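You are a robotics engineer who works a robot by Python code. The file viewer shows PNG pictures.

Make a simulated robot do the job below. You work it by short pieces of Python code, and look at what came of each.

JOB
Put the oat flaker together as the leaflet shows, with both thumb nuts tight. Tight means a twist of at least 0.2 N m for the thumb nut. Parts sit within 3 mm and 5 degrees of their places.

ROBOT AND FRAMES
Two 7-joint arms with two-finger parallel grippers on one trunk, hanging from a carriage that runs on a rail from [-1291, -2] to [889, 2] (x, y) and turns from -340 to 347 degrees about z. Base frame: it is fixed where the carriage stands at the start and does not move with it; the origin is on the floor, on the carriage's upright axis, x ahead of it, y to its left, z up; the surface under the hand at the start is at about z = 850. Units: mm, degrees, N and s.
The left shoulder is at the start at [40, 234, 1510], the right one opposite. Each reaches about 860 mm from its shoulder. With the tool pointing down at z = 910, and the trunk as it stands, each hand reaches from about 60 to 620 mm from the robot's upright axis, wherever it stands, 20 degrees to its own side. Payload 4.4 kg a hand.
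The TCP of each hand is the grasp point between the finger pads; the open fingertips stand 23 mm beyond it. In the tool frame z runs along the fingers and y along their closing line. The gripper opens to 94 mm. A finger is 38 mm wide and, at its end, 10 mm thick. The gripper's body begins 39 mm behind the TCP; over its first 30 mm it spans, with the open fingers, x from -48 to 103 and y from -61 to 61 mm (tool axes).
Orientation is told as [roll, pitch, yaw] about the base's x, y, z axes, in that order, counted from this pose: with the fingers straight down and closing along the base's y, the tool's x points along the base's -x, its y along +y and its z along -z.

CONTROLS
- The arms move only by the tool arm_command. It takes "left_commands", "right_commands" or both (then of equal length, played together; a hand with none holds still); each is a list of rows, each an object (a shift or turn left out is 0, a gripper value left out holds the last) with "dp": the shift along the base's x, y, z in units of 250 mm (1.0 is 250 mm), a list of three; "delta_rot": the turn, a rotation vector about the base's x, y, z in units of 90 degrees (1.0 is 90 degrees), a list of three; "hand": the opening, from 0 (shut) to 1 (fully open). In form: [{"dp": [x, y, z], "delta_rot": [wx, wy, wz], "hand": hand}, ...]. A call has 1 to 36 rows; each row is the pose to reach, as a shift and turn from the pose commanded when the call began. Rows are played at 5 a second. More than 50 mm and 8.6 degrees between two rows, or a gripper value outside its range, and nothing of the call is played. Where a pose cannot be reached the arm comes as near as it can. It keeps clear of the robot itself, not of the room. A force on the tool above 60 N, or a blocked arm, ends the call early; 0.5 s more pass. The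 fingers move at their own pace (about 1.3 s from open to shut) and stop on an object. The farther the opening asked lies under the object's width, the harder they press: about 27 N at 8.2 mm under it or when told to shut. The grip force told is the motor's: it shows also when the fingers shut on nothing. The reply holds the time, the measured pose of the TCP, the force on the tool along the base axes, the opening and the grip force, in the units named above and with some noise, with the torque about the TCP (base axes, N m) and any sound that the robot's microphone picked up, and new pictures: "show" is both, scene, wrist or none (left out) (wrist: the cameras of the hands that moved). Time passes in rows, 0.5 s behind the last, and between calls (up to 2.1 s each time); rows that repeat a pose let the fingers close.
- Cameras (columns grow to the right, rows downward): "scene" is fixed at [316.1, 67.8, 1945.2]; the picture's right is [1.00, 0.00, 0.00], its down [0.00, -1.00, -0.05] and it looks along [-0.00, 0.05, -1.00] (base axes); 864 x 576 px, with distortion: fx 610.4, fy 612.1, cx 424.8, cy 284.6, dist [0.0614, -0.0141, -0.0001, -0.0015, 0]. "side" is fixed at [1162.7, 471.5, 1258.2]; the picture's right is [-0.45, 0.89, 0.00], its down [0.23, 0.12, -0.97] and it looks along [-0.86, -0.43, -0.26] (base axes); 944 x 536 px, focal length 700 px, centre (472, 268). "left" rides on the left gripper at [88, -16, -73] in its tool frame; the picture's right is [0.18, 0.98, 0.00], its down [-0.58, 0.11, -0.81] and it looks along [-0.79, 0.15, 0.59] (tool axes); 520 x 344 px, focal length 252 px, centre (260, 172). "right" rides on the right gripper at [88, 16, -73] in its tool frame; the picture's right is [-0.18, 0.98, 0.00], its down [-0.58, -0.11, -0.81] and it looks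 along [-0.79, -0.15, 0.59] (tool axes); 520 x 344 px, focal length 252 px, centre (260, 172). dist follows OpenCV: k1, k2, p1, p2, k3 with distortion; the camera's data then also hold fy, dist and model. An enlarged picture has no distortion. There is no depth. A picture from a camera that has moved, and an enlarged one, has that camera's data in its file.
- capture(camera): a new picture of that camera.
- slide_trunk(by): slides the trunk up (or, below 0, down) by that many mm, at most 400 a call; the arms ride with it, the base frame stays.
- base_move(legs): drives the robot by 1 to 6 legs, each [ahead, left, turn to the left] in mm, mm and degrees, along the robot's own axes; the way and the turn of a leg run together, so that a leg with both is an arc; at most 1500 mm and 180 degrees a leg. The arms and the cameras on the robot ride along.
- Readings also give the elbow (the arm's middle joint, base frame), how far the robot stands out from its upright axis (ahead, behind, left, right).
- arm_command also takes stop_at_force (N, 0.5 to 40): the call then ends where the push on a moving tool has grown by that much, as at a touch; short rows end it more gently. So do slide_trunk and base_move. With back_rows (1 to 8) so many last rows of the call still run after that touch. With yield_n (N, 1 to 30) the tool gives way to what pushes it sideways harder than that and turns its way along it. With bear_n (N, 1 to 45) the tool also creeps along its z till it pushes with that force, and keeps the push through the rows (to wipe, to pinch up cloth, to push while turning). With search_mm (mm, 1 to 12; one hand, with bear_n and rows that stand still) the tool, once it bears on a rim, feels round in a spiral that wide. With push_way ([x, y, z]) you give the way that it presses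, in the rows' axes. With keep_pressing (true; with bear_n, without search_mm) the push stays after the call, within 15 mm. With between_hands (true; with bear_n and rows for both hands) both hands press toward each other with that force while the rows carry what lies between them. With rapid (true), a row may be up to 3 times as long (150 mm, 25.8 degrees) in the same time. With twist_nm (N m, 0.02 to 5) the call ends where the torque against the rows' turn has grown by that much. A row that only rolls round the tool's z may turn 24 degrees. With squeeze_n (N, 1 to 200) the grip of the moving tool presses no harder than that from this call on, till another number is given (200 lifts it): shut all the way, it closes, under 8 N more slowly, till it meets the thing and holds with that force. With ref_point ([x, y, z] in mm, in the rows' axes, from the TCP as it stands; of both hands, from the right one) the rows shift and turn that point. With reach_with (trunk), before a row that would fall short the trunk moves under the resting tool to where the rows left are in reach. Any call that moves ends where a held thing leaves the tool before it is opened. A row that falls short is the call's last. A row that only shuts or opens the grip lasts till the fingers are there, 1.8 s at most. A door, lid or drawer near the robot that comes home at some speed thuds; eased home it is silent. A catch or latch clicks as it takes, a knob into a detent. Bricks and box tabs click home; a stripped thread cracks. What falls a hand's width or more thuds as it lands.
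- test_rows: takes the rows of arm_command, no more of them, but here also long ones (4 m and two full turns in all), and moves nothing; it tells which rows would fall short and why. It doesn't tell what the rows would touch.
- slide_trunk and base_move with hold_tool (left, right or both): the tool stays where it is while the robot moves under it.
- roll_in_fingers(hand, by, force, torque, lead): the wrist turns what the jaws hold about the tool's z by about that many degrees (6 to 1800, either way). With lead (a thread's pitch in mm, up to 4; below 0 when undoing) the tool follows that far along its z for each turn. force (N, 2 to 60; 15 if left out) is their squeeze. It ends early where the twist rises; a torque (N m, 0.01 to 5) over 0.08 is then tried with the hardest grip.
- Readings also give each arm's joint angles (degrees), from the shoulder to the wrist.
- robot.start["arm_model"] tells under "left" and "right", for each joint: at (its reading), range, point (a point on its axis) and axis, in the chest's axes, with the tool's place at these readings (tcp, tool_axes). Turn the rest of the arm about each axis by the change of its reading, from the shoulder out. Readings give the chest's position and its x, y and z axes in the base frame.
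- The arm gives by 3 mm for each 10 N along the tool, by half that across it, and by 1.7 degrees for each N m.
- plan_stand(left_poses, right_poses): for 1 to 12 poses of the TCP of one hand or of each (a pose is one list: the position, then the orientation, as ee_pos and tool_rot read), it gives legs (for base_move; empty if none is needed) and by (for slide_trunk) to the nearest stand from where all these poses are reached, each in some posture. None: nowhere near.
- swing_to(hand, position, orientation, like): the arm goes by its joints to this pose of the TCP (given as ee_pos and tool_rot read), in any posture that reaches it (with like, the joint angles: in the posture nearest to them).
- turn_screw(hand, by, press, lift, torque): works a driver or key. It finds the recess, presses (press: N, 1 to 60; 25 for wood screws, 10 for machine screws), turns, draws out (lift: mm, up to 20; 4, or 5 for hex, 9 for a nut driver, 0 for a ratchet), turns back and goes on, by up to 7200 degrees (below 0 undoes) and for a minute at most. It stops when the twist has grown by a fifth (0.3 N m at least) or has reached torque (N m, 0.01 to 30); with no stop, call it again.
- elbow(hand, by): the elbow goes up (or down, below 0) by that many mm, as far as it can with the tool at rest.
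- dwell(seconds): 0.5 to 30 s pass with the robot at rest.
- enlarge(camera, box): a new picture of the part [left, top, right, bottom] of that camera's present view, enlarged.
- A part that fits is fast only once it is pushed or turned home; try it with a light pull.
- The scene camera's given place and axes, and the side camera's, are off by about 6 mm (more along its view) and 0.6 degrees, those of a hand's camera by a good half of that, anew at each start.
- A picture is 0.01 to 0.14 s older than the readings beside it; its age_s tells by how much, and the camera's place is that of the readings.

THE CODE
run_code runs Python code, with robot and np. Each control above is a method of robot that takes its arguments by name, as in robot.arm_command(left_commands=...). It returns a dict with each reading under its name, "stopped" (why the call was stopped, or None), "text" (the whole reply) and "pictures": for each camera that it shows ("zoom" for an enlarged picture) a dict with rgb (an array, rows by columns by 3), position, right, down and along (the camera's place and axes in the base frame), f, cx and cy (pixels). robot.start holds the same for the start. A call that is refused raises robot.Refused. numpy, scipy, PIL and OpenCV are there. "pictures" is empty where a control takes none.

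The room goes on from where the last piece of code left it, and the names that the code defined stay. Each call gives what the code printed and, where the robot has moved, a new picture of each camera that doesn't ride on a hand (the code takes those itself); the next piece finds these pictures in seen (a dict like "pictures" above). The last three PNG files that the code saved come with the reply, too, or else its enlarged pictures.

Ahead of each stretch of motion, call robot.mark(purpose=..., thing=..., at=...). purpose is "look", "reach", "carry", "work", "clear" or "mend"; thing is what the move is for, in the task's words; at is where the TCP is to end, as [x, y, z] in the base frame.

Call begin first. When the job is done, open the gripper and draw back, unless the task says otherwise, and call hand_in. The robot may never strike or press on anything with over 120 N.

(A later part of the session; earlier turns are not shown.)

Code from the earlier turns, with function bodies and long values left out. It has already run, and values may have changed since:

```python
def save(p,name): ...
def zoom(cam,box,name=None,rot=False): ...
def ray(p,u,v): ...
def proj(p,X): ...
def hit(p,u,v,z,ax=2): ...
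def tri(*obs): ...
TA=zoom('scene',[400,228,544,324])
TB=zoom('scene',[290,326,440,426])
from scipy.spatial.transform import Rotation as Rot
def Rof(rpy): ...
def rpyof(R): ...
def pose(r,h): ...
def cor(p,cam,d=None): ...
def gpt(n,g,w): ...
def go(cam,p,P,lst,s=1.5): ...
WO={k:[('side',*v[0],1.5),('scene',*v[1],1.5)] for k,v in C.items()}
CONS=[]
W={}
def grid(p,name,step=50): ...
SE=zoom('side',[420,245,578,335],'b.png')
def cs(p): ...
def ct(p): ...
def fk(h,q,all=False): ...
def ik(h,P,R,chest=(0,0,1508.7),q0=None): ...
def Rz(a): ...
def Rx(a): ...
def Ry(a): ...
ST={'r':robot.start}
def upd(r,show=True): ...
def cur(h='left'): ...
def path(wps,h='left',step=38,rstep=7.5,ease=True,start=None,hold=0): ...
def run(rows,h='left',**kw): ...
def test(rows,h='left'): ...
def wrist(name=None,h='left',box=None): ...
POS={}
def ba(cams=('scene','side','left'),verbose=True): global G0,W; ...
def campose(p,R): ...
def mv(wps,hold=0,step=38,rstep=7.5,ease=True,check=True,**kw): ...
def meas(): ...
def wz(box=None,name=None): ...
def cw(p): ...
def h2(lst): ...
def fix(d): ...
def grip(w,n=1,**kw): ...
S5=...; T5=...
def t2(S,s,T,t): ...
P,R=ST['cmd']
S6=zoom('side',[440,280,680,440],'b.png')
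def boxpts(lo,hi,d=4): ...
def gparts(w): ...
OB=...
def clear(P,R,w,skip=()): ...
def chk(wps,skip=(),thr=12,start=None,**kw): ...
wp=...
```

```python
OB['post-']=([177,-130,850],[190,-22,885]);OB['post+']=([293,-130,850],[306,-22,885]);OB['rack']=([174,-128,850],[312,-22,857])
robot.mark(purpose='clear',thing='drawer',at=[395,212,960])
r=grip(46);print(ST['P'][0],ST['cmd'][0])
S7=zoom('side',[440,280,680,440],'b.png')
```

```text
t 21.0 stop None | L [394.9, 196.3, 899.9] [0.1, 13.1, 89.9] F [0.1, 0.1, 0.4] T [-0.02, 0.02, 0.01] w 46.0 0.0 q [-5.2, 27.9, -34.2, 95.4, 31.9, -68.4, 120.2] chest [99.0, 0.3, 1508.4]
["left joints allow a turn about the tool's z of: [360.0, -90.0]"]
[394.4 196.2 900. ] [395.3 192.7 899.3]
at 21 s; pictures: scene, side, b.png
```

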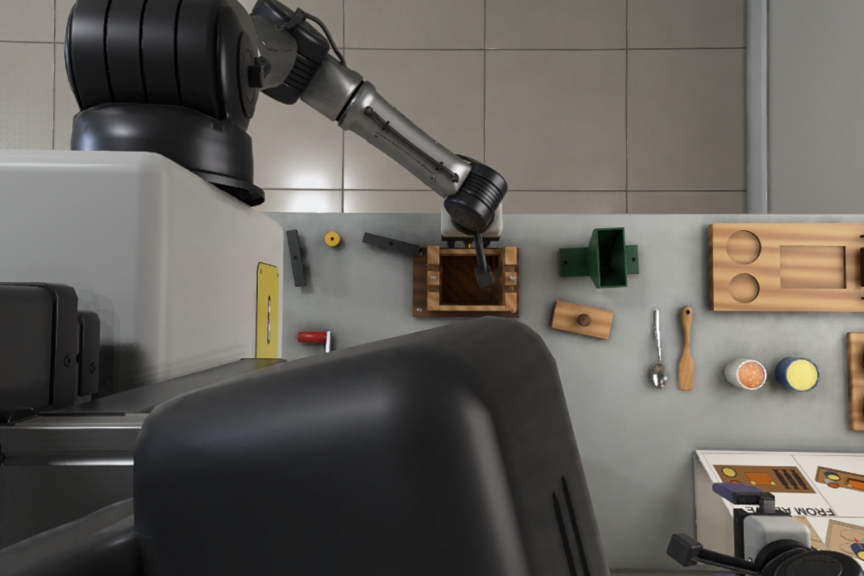

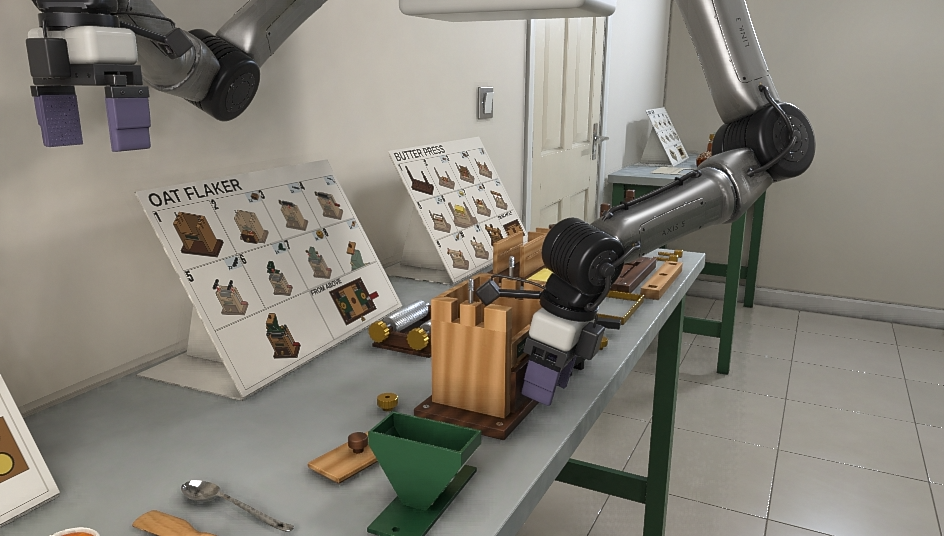

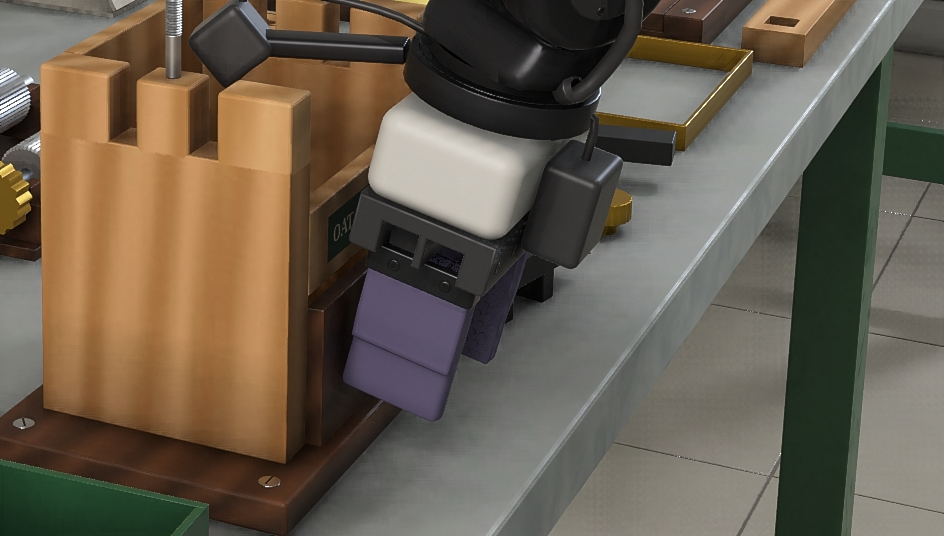

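```python
ST['cmd']=(np.array([394.7,196.0,899.8]),Rof([0,13,90]))
robot.mark(purpose='reach',thing='plain roller',at=[240.8,-112.3,896])
wp=[([395,212,960],Rof([0,12,90]),46),([335,222,1035],Rof([0,8,68]),None),([252,130,1045],Rof([0,3,38]),None),([241,-70,1000],Rof([0,0,6]),None),([240.8,-112.3,940],Rof([0,0,0]),None)]
r=mv(wp,step=45,rstep=8)
P8=ST['P'];W8=wz(None,'a.png');W8z=wz([130,0,390,172],'b.png');S8=zoom('side',[330,220,490,370],'c.png')
```

```text
t 25.3 stop None | L [241.5, -114.2, 938.1] [-0.1, -0.1, -0.1] F [0.7, -0.2, -0.7] T [0.01, -0.01, -0.01] w 46.0 0.0 q [7.3, 0.6, -82.1, 88.3, 7.2, -88.6, 81.8] chest [99.0, 0.4, 1508.3]
["left joints allow a turn about the tool's z of: [310.0, -100.0]"]
  rows 19 meas-cmd [ 0.8 -2.5 -2.5] [-0.1 -0.1 -0.1]
at 25 s; pictures: scene, side, a.png, b.png, c.png
```

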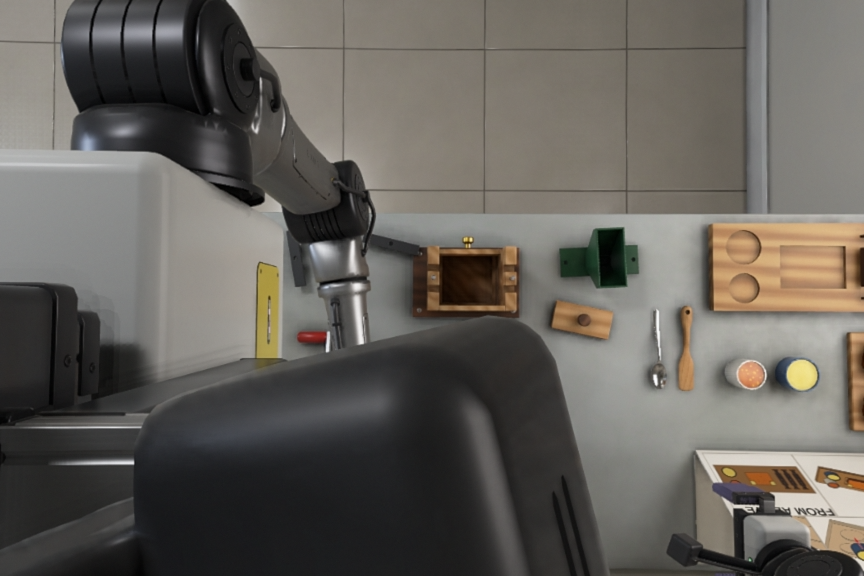

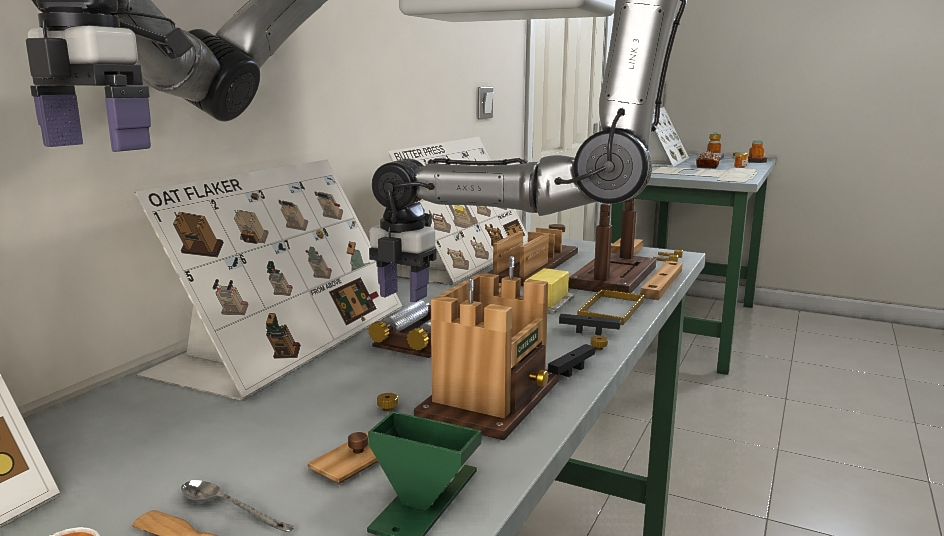

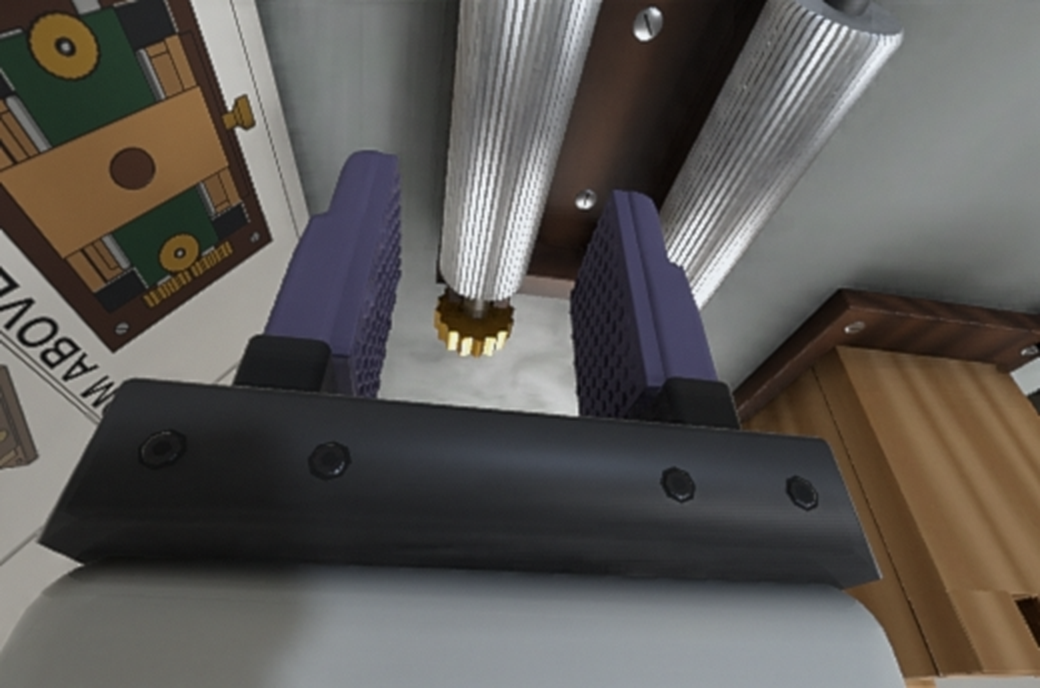

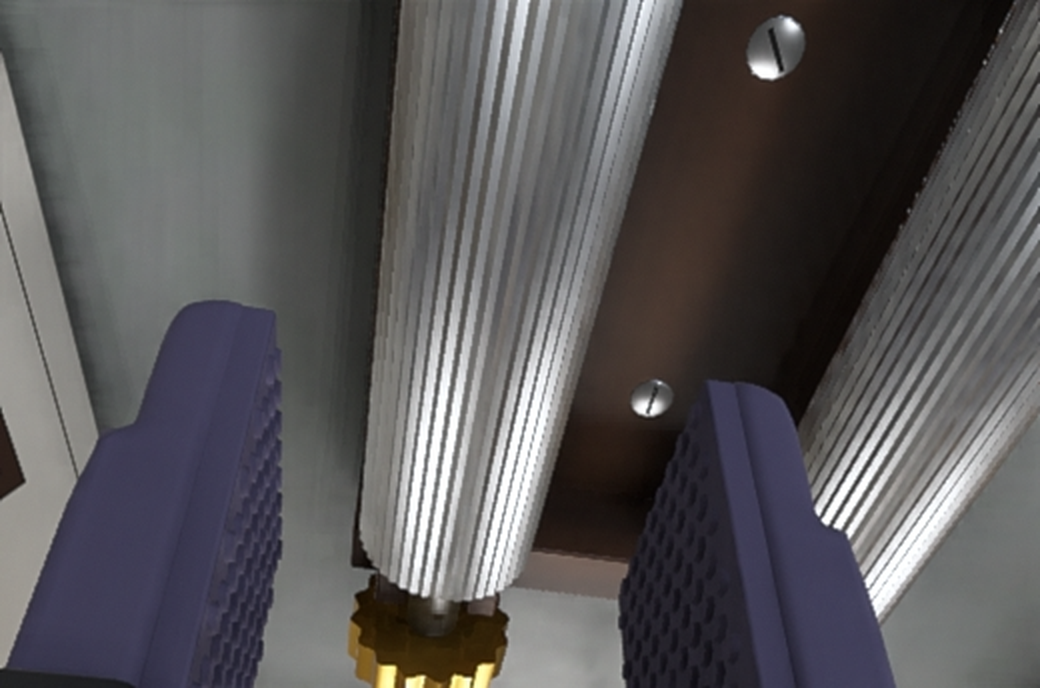

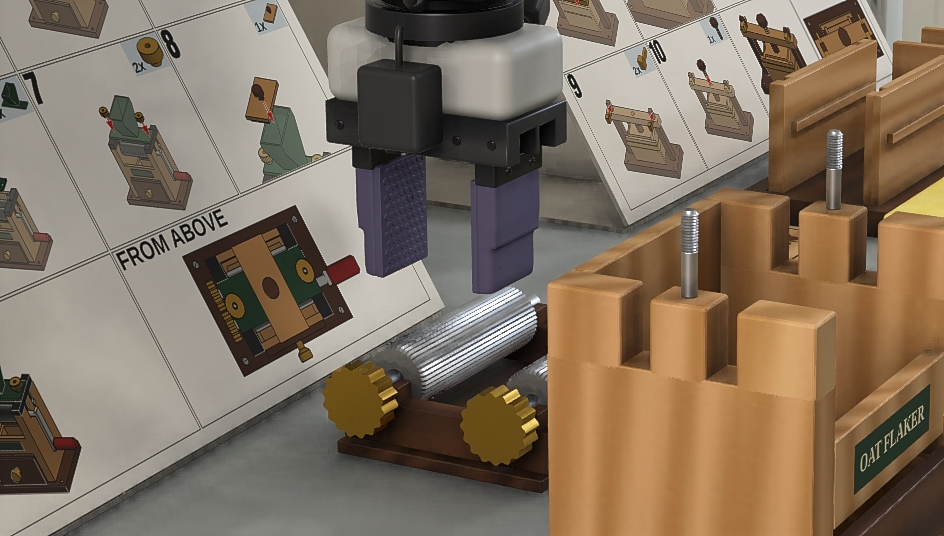

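```python
WO['rk1']=[('scene',TB,408,376,1.5),('left',W8z,776/2,48/2,1)]
WO['rk2']=[('scene',TB,603,376,1.5),('left',W8z,652/2,398/2,1)]
WO['scr--']=[('scene',TA,114,493,1.5),('left',W8,854/2,328/2,.7)]
CONS.append(lambda w:[(w['rk1'][2]-w['rk2'][2])/.3,(w['scr--'][2]-w['scr-+'][2])/.3])
go('side',S8,P8,[(('rail',-1,-1,'b'),340,125),(('rail',-1,1,'a'),457,141),(('rail',-1,1,'b'),491,145),(('tip',-1,-1),382,277)],1.2)
ba(verbose=False);print(P8[0]+POS[id(P8)],ST['cmd'][0]);print({k:W[k] for k in('rk1','rk2','scr--','stud+','stud-','gear back')})
print(hit(ct(TB),500,504,880),hit(ct(TB),327,503,895),hit(ct(TB),666,505,895))
print(fk('left',ST['r']['left_joint angles'])[0]+ST['r']['chest position'])
```

```text
side ('tip', -1, -1) [ 5.6 -0.2]
cost 24.5 289
scene [6.95, 0.26, 1.03, -0.49, -0.08, -0.35]
side [0.55, 0.17, -0.34, -0.22, 0.04, -0.08]
left [5.12, 2.02, 4.0, -0.16, 0.06, 0.01]
[ 241.7 -114.1  937.3] [ 240.8 -112.3  940. ]
{'rk1': array([209.9, -78.4, 855.5]), 'rk2': array([269.8, -78.1, 855.5]), 'scr--': array([311.6,  64.7, 863.6]), 'stud+': array([ 454.4,  115.2, 1028.8]), 'stud-': array([ 334.4,  114.6, 1028.9]), 'gear back': array([ 322.9, -112.7,  880.5])}
[ 240.5 -113.1  880. ] [ 190.6 -110.6  895. ] [ 290.6 -110.5  895. ]
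[ 241.1 -113.4  936.8]
at 25 s; pictures: none, as the robot has not moved
```

```python
ST['cmd']=(P8[0]+POS[id(P8)],Rof([-.05,-.05,-.05]))
r=mv([([240.6,-113.1,896.3],Rof([0,0,0]),42)],step=25)
r=grip(0)
P9=ST['P'];print(P9[0]);W9=wz(None,'a.png');S9=zoom('side',[330,240,490,370],'c.png')
```

```text
t 26.7 stop None | L [240.9, -113.1, 897.9] [0.0, -0.1, -0.1] F [-1.0, 0.9, 1.3] T [-0.01, -0.01, 0.03] w 42.6 0.0 q [6.6, -0.7, -81.9, 79.8, 6.4, -81.5, 80.8] chest [99.0, 0.3, 1508.3]
["left joints allow a turn about the tool's z of: [300.0, -100.0]"]
  rows 4 meas-cmd [ 0.3 -1.4  1.3] [-0.  -0.1 -0.1]
t 27.7 stop None | L [239.8, -114.1, 897.3] [0.0, -0.1, 0.0] F [-0.3, 1.2, 0.3] T [0.03, 0.02, -0.02] w 30.4 26.3 q [6.6, -0.7, -81.9, 79.9, 6.4, -81.6, 80.8] chest [99.0, 0.4, 1508.3]
["left joints allow a turn about the tool's z of: [300.0, -100.0]"]
[ 240.1 -114.1  897.1]
at 28 s; pictures: scene, side, a.png, c.png
```

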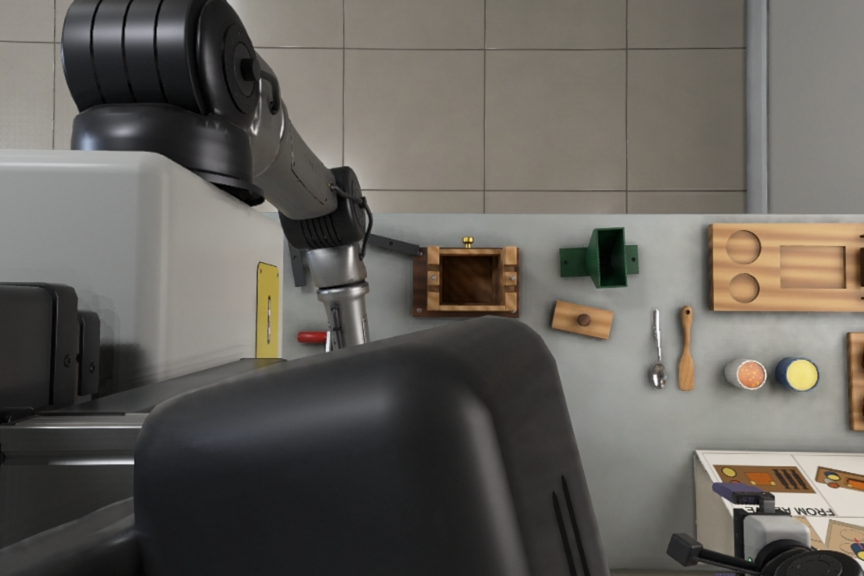

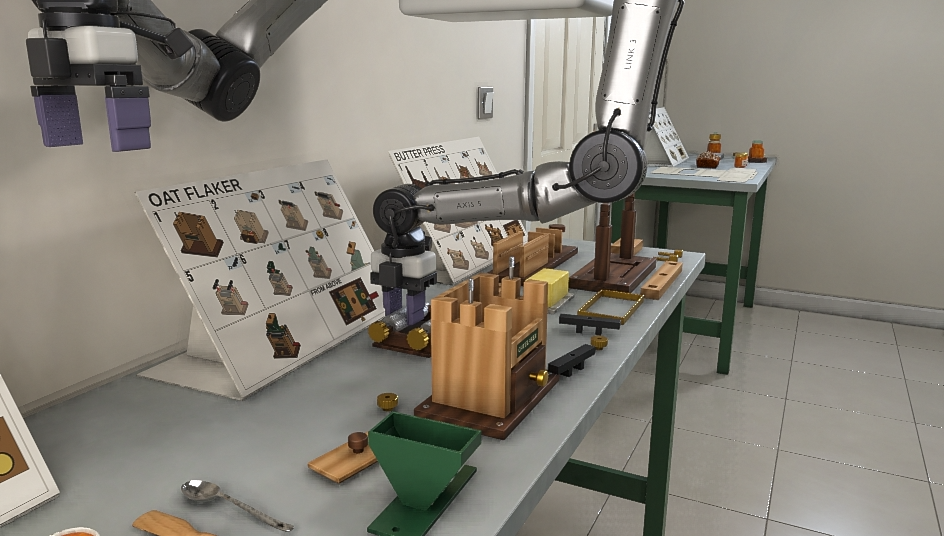

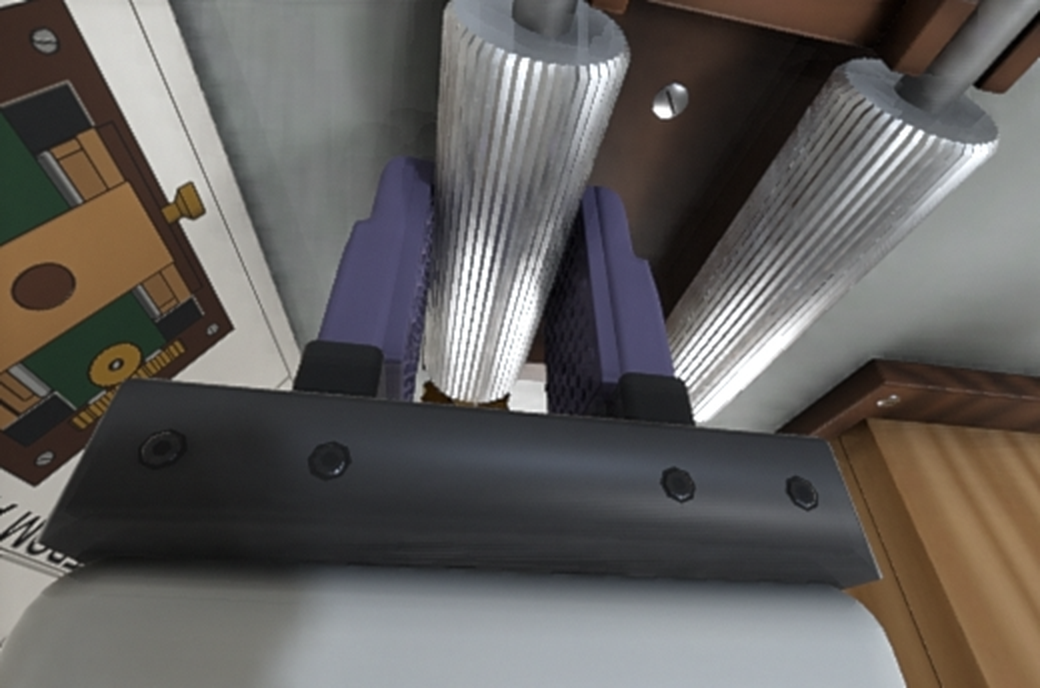

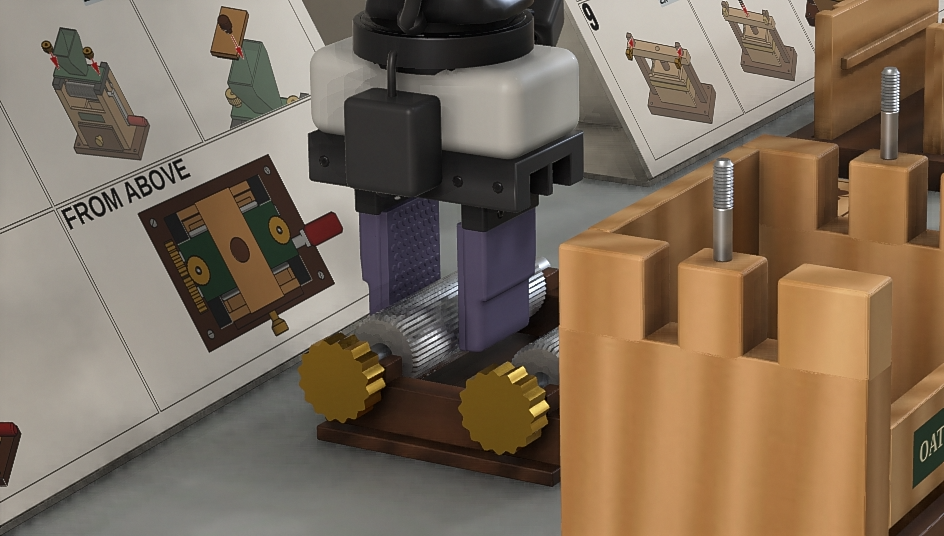

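```python
W9z=wz([170,0,370,132],'c.png')
ST['held']=30
def rp(c,tilt,off=16.3,yaw=0.15):
    R=Rz(yaw)@Rof([-tilt,0,0]);return (np.array(c,float)-off*R[:,2],R,None)
seat1=np.array([394.6,98.9,979.7])
wp=[rp([240.6,-113,925],0,yaw=0),rp([300,-75,1020],14),rp([385,15,1055],34),rp([394.6,88,1042],48),rp([394.6,98.9,1016],50)]
chk(wp+[rp(seat1,50)],thr=8)
robot.mark(purpose='carry',thing='plain roller',at=rp(seat1,50)[0].tolist())
r=mv(wp)
P10=ST['P'];W10=wz(None,'a.png');S10=zoom('side',[410,215,570,345],'b.png');T10=zoom('scene',[400,228,544,324],'c.png')
```

```text
12 [ 394.6  111.4 1002.7] [(7.7, 'tip-1', 'back'), (20.7, 'box', 'wall+')]
13 [394.6 111.4 990.2] [(3.3, 'tip-1', 'back'), (8.7, 'box', 'wall+')]
checked 14
t 30.8 stop None | L [393.5, 109.7, 1028.0] [-49.9, 0.1, 0.4] F [0.1, 0.3, -6.8] T [0.11, 0.03, 0.0] w 30.4 26.6 q [6.8, 43.5, -53.2, 109.8, 73.3, -43.3, 30.6] chest [98.8, 0.2, 1508.8]
["left joints allow a turn about the tool's z of: [360.0, -170.0]"]
  rows 13 meas-cmd [-1.1 -2.2  1.3] [0.1 0.1 0.2]
at 31 s; pictures: scene, side, a.png, b.png, c.png
```

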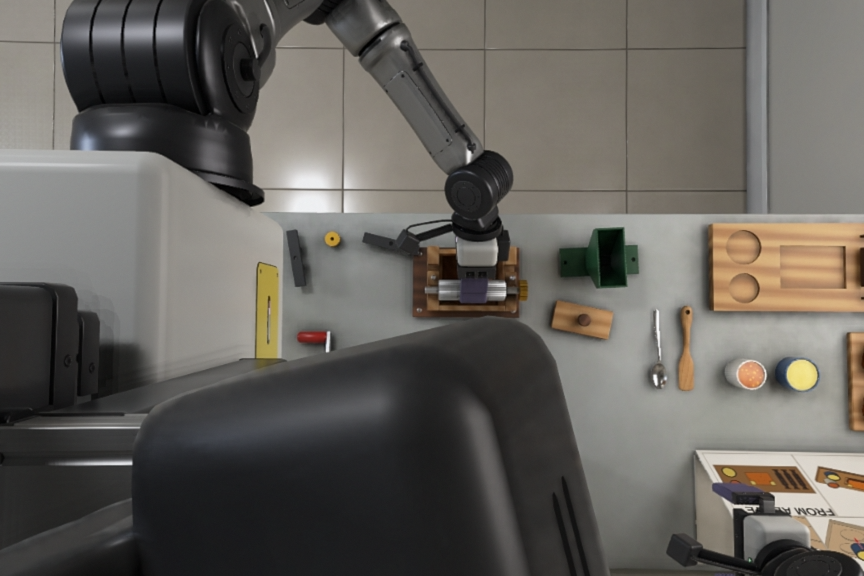

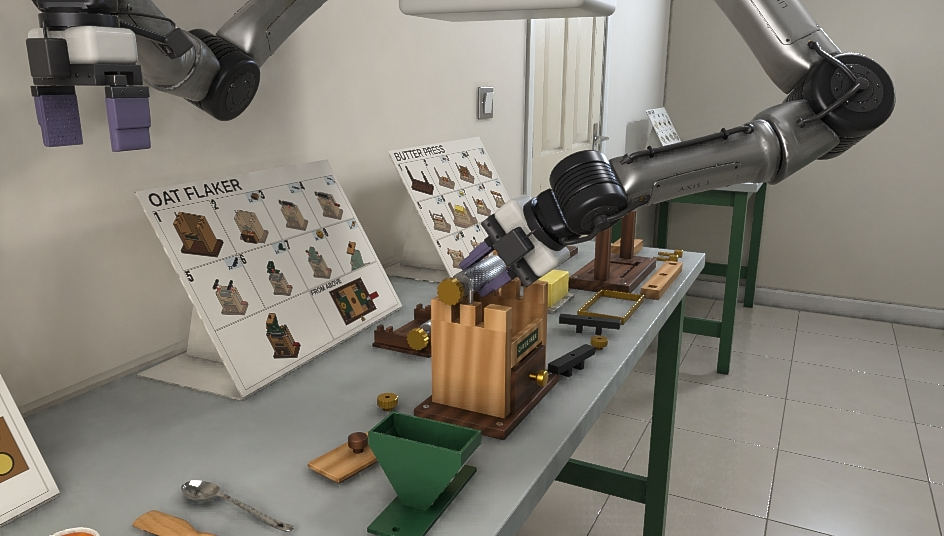

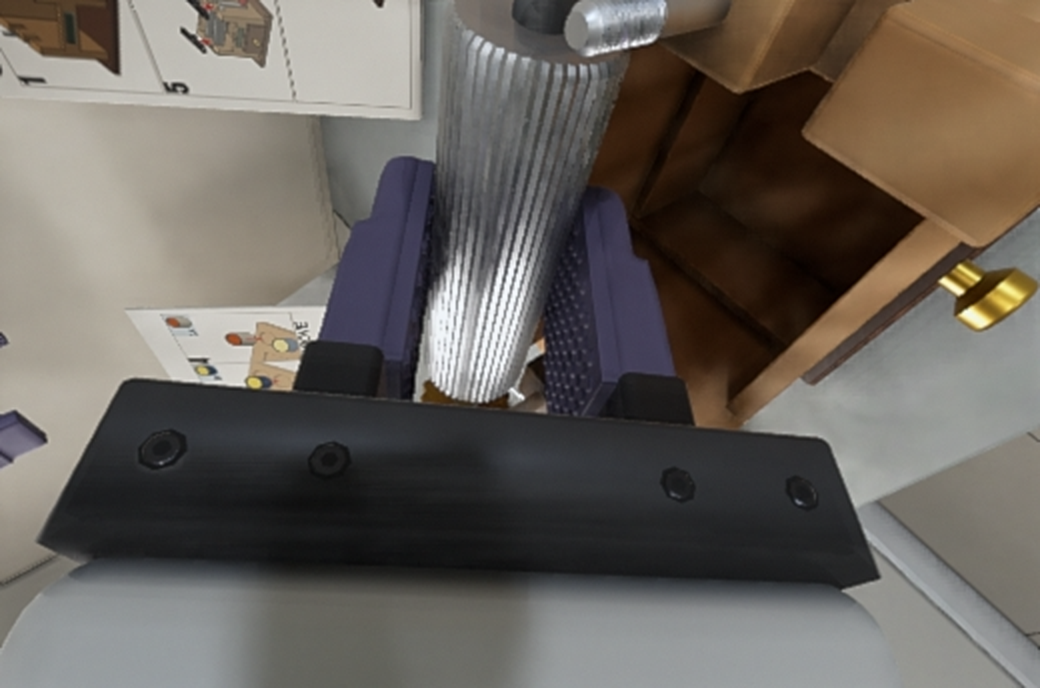

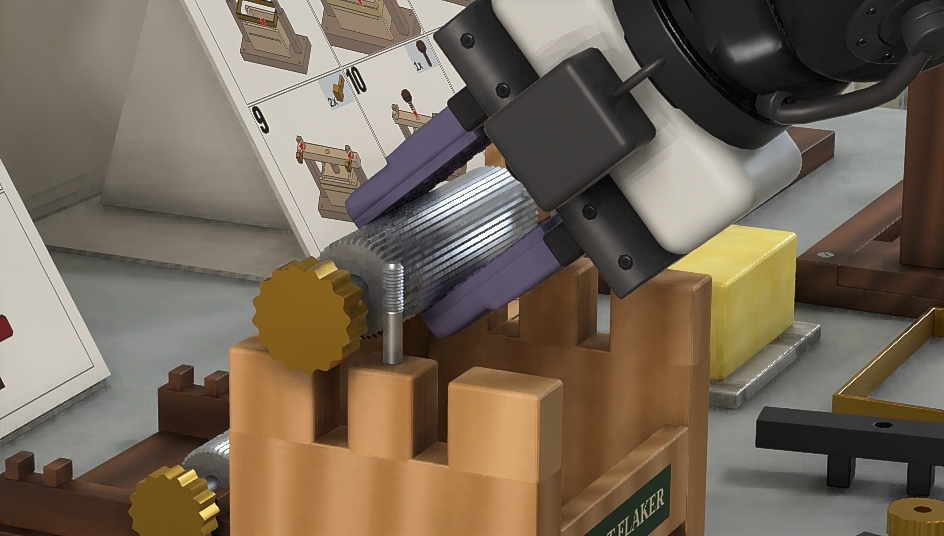

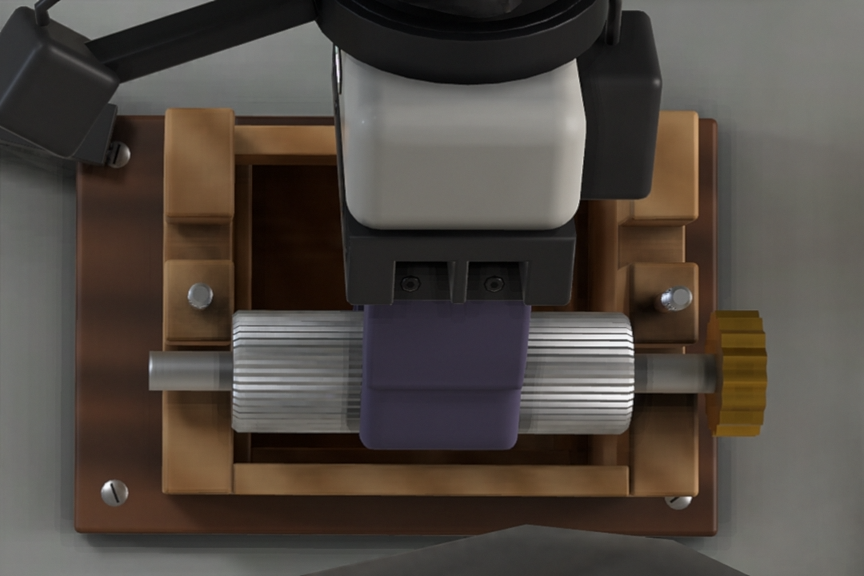

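```python
g=hit(cs(S10),305,318,476.5,0);print('gear face',g);z=g[2]
print('shaft L',hit(ct(T10),149,371,z),'shaft R',hit(ct(T10),700,374,z),'body L',hit(ct(T10),232,371,z+3),hit(ct(T10),236,371,z+15),'body R',hit(ct(T10),634,372,z+15),'gear top out',hit(ct(T10),767,372,z+16))
print('slot',[hit(ct(TA),u,v,999.4).round(1) for u,v in [(200,342),(200,384),(660,345),(660,387),(234,300),(630,400)]])
print('side slot',[hit(cs(SE),u,v,463.4,0).round(1) for u,v in [(191,345),(240,354),(191,461),(240,469)]])
print(P10[0],ST['cmd'][0])
```

```text
gear face [ 476.5   98.3 1016.6]
shaft L [ 321.8   96.1 1016.6] shaft R [ 461.2   96.4 1016.6] body L [ 342.7   96.2 1019.6] [ 343.5   95.8 1031.6] body R [ 442.6   96.3 1031.6] gear top out [ 475.5   96.5 1032.6]
slot [array([334.9, 104.2, 999.4]), array([334.9,  93.4, 999.4]), array([453.5, 104.3, 999.4]), array([453.5,  93.5, 999.4]), array([343.6, 115.2, 999.4]), array([445.8,  90.1, 999.4])]
side slot [array([463.4,  94.2, 998.9]), array([463.4, 105.3, 998.7]), array([463.4,  94. , 974.3]), array([463.4, 105.2, 974.4])]
[ 393.5  109.1 1027.8] [ 394.6  111.4 1026.5]
at 31 s; pictures: none, as the robot has not moved
```

```python
P,R=ST['cmd']
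r=mv([(P+[1.7,2.4,-6],R,None),(P+[1.7,2.4,-20],R,None),(P+[1.7,2.4,-40],R,None)],step=7,stop_at_force=8)
print(r['text'][-300:])
P11=ST['P'];S11=zoom('side',[410,235,570,365],'b.png');T11=zoom('scene',[400,228,544,324],'c.png');print(P11[0])
```

```text
t 33.4 stop stopped in row 8 (left hand): the force on the tool changed by as much as was asked; the commanded pose now lies on the row's line, as far along as the tool got | L [395.2, 113.6, 990.4] [-50.0, -0.1, 0.2] F [0.3, 0.9, -4.0] T [0.06, -0.02, 0.0] w 30.4 27.2 q [6.9, 41.5, -54.9, 102.9, 77.2, -40.6, 23.2] chest [98.6, -0.2, 1507.2]
["left joints allow a turn about the tool's z of: [200.0, -180.0]", "stopped in row 8 (left hand): the force on the tool changed by as much as was asked; the commanded pose now lies on the row's line, as far along as the tool got"]
  meas [395.3 112.4 990.8]
.0, 546.0, 395.0]
chest position: [98.6, -0.2, 1507.2]
chest axes: [[1.0, 0.0012, -0.0001], [-0.0012, 1.0, 0.0001], [0.0001, -0.0001, 1.0]]
stopped in row 8 (left hand): the force on the tool changed by as much as was asked; the commanded pose now lies on the row's line, as far along as the tool got
[395.3 112.4 990.8]
at 33 s; pictures: scene, side, b.png, c.png
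```

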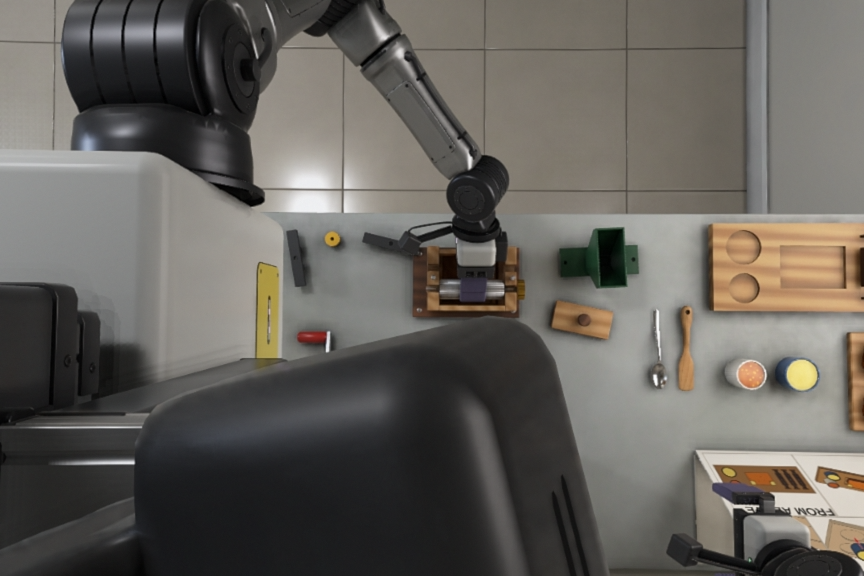

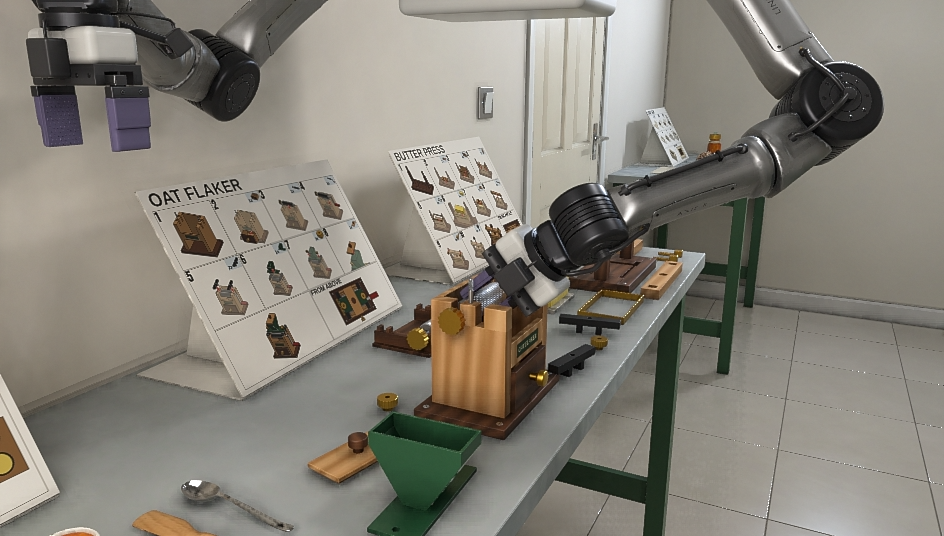

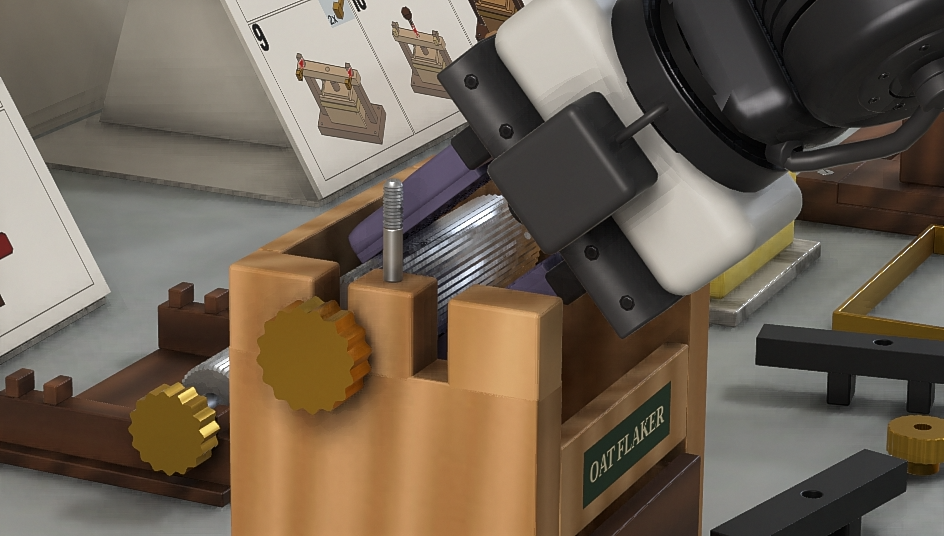

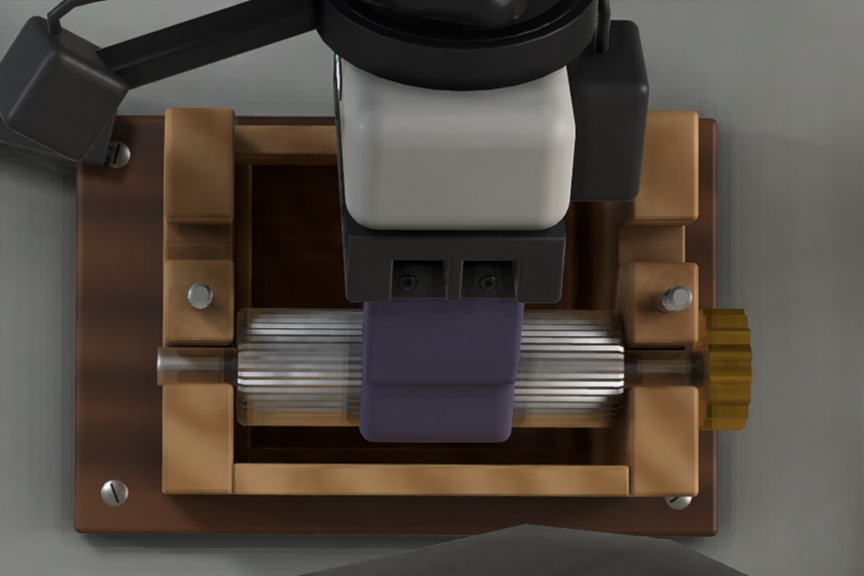

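```python
print(hit(cs(S11),310,358,477,0))
P,R=ST['cmd'];ST['held']=0
robot.mark(purpose='clear',thing='plain roller',at=(P-40*R[:,2]).tolist())
r=grip(36)
print('front roller',hit(ct(TB),500,269.5,880.4),hit(ct(TB),329,269,895),hit(ct(TB),667,271,895))
wp=[(P-35*R[:,2],R,36),([372,140,1080],Rof([-34,0,0]),46),([265,40,1065],Rof([-12,0,0]),None),([240.4,-43.2,940],Rof([0,0,0]),None)]
chk(wp,thr=10)
robot.mark(purpose='reach',thing='crank roller',at=[240.4,-43.2,896.3])
r=mv(wp,step=45,rstep=8)
P12=ST['P'];W12=wz(None,'a.png');W12z=wz([60,0,320,172],'b.png');S12=zoom('side',[360,230,520,370],'c.png')
```

```text
[477.   99.9 980.3]
t 34.1 stop None | L [395.3, 113.4, 990.6] [-50.0, -0.1, 0.2] F [0.8, -0.5, 0.9] T [-0.01, 0.01, 0.02] w 36.3 0.1 q [6.9, 41.5, -54.9, 102.9, 77.2, -40.6, 23.2] chest [98.7, -0.2, 1507.3]
["left joints allow a turn about the tool's z of: [200.0, -180.0]"]
front roller [239.8 -43.2 880.4] [190.3 -41.9 895. ] [290.3 -41.8 895. ]
checked 13
t 37.4 stop None | L [240.3, -43.7, 940.3] [0.0, 0.1, 0.3] F [0.5, 0.0, -0.4] T [0.01, -0.01, -0.01] w 46.3 0.1 q [3.6, 10.6, -77.7, 98.8, 5.9, -89.2, 77.9] chest [99.1, -0.1, 1510.6]
["left joints allow a turn about the tool's z of: [310.0, -130.0]"]
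  rows 13 meas-cmd [-0.1 -0.8  0. ] [-0.   0.1  0.3]
at 37 s; pictures: scene, side, a.png, b.png, c.png
```

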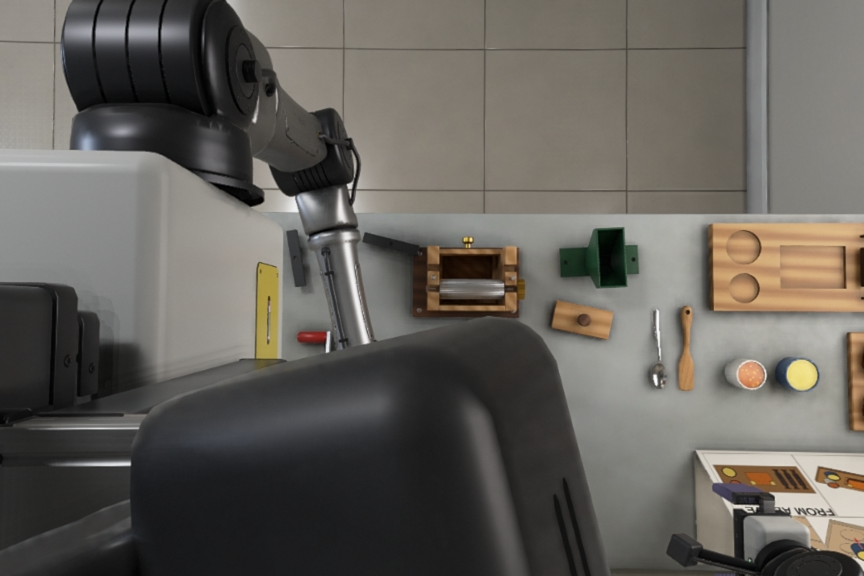

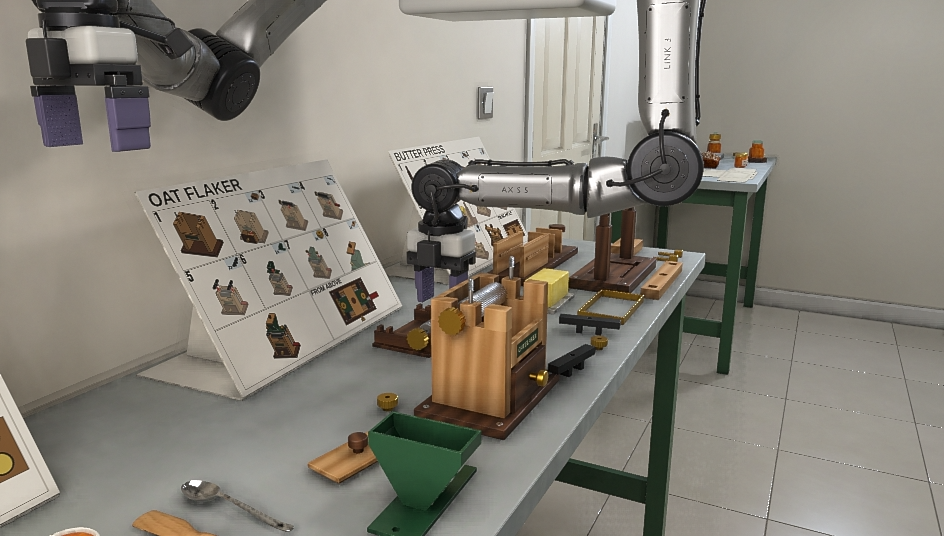

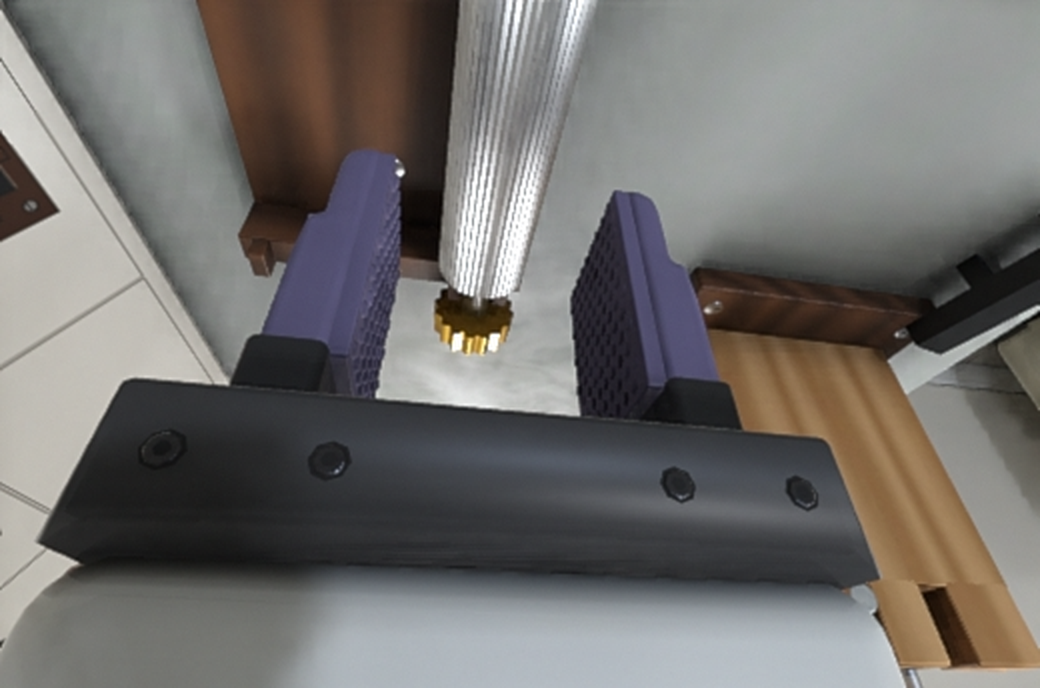

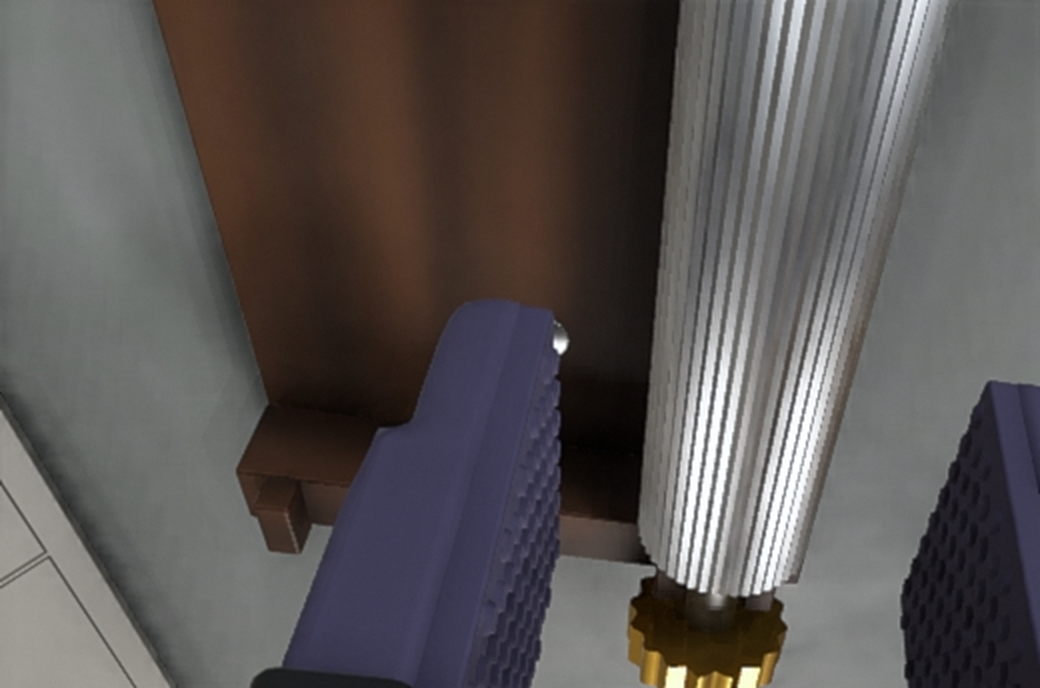

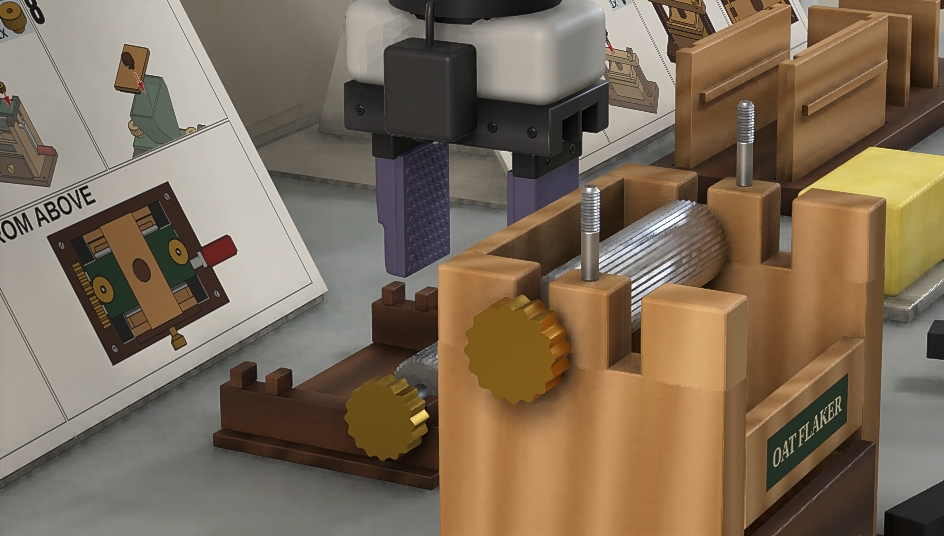

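```python
fix([0,-.4,0]);ST['cmd']=(ST['cmd'][0],Rof([0,0,.2]))
r=mv([([240.3,-43.2,896.3],Rof([0,0,0]),42)],step=25)
r=grip(0)
W13=wz(None,'a.png')
assert 29<r['left_gripper_width']<32
ST['held']=30
OB['roller1']=([344.7,87,968],[444.7,111,992])
seat2=np.array([394.7,130.5,979.8])
wp=[rp([240.3,-43.2,930],0,yaw=0),rp([290,-10,1030],16),rp([385,65,1068],40),rp([394.7,124,1060],56),rp([394.7,130.5,1016],60)]
chk(wp+[rp(seat2,60)],thr=8)
robot.mark(purpose='carry',thing='crank roller',at=rp(seat2,60)[0].tolist())
r=mv(wp)
P14=ST['P'];W14=wz(None,'a.png');S14=zoom('side',[410,215,570,345],'b.png');T14=zoom('scene',[376,212,544,324],'c.png')
```

```text
t 38.5 stop None | L [239.6, -42.0, 896.2] [0.2, 0.3, 0.1] F [0.5, 0.6, -0.1] T [0.0, 0.0, 0.01] w 42.6 0.0 q [3.2, 9.5, -77.5, 90.2, 5.3, -81.9, 76.9] chest [99.0, 0.0, 1510.6]
["left joints allow a turn about the tool's z of: [310.0, -130.0]"]
  rows 4 meas-cmd [-0.1  1.   0.3] [0.2 0.3 0.1]
t 39.3 stop None | L [239.6, -42.3, 896.6] [0.1, 0.3, 0.1] F [0.2, -0.5, 0.2] T [-0.01, -0.03, 0.07] w 30.2 26.6 q [3.1, 9.5, -77.5, 90.3, 5.3, -81.9, 77.0] chest [99.1, -0.1, 1510.6]
["left joints allow a turn about the tool's z of: [310.0, -130.0]"]
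14 [394.7 144.6 987.9] [(4.4, 'tip-1', 'roller1'), (8.8, 'fing1', 'front')]
checked 15
t 42.7 stop None | L [394.4, 144.8, 1024.3] [-59.6, -0.3, 0.3] F [0.1, 0.3, -8.2] T [0.15, -0.15, 0.02] w 30.2 27.0 q [1.9, 45.7, -46.9, 104.7, 96.8, -42.2, 6.4] chest [99.2, -0.5, 1509.3]
["left joints allow a turn about the tool's z of: [170.0, -170.0]"]
  rows 14 meas-cmd [0.2 0.3 1. ] [ 0.4 -0.3  0.2]
at 43 s; pictures: scene, side, a.png, b.png, c.png
```

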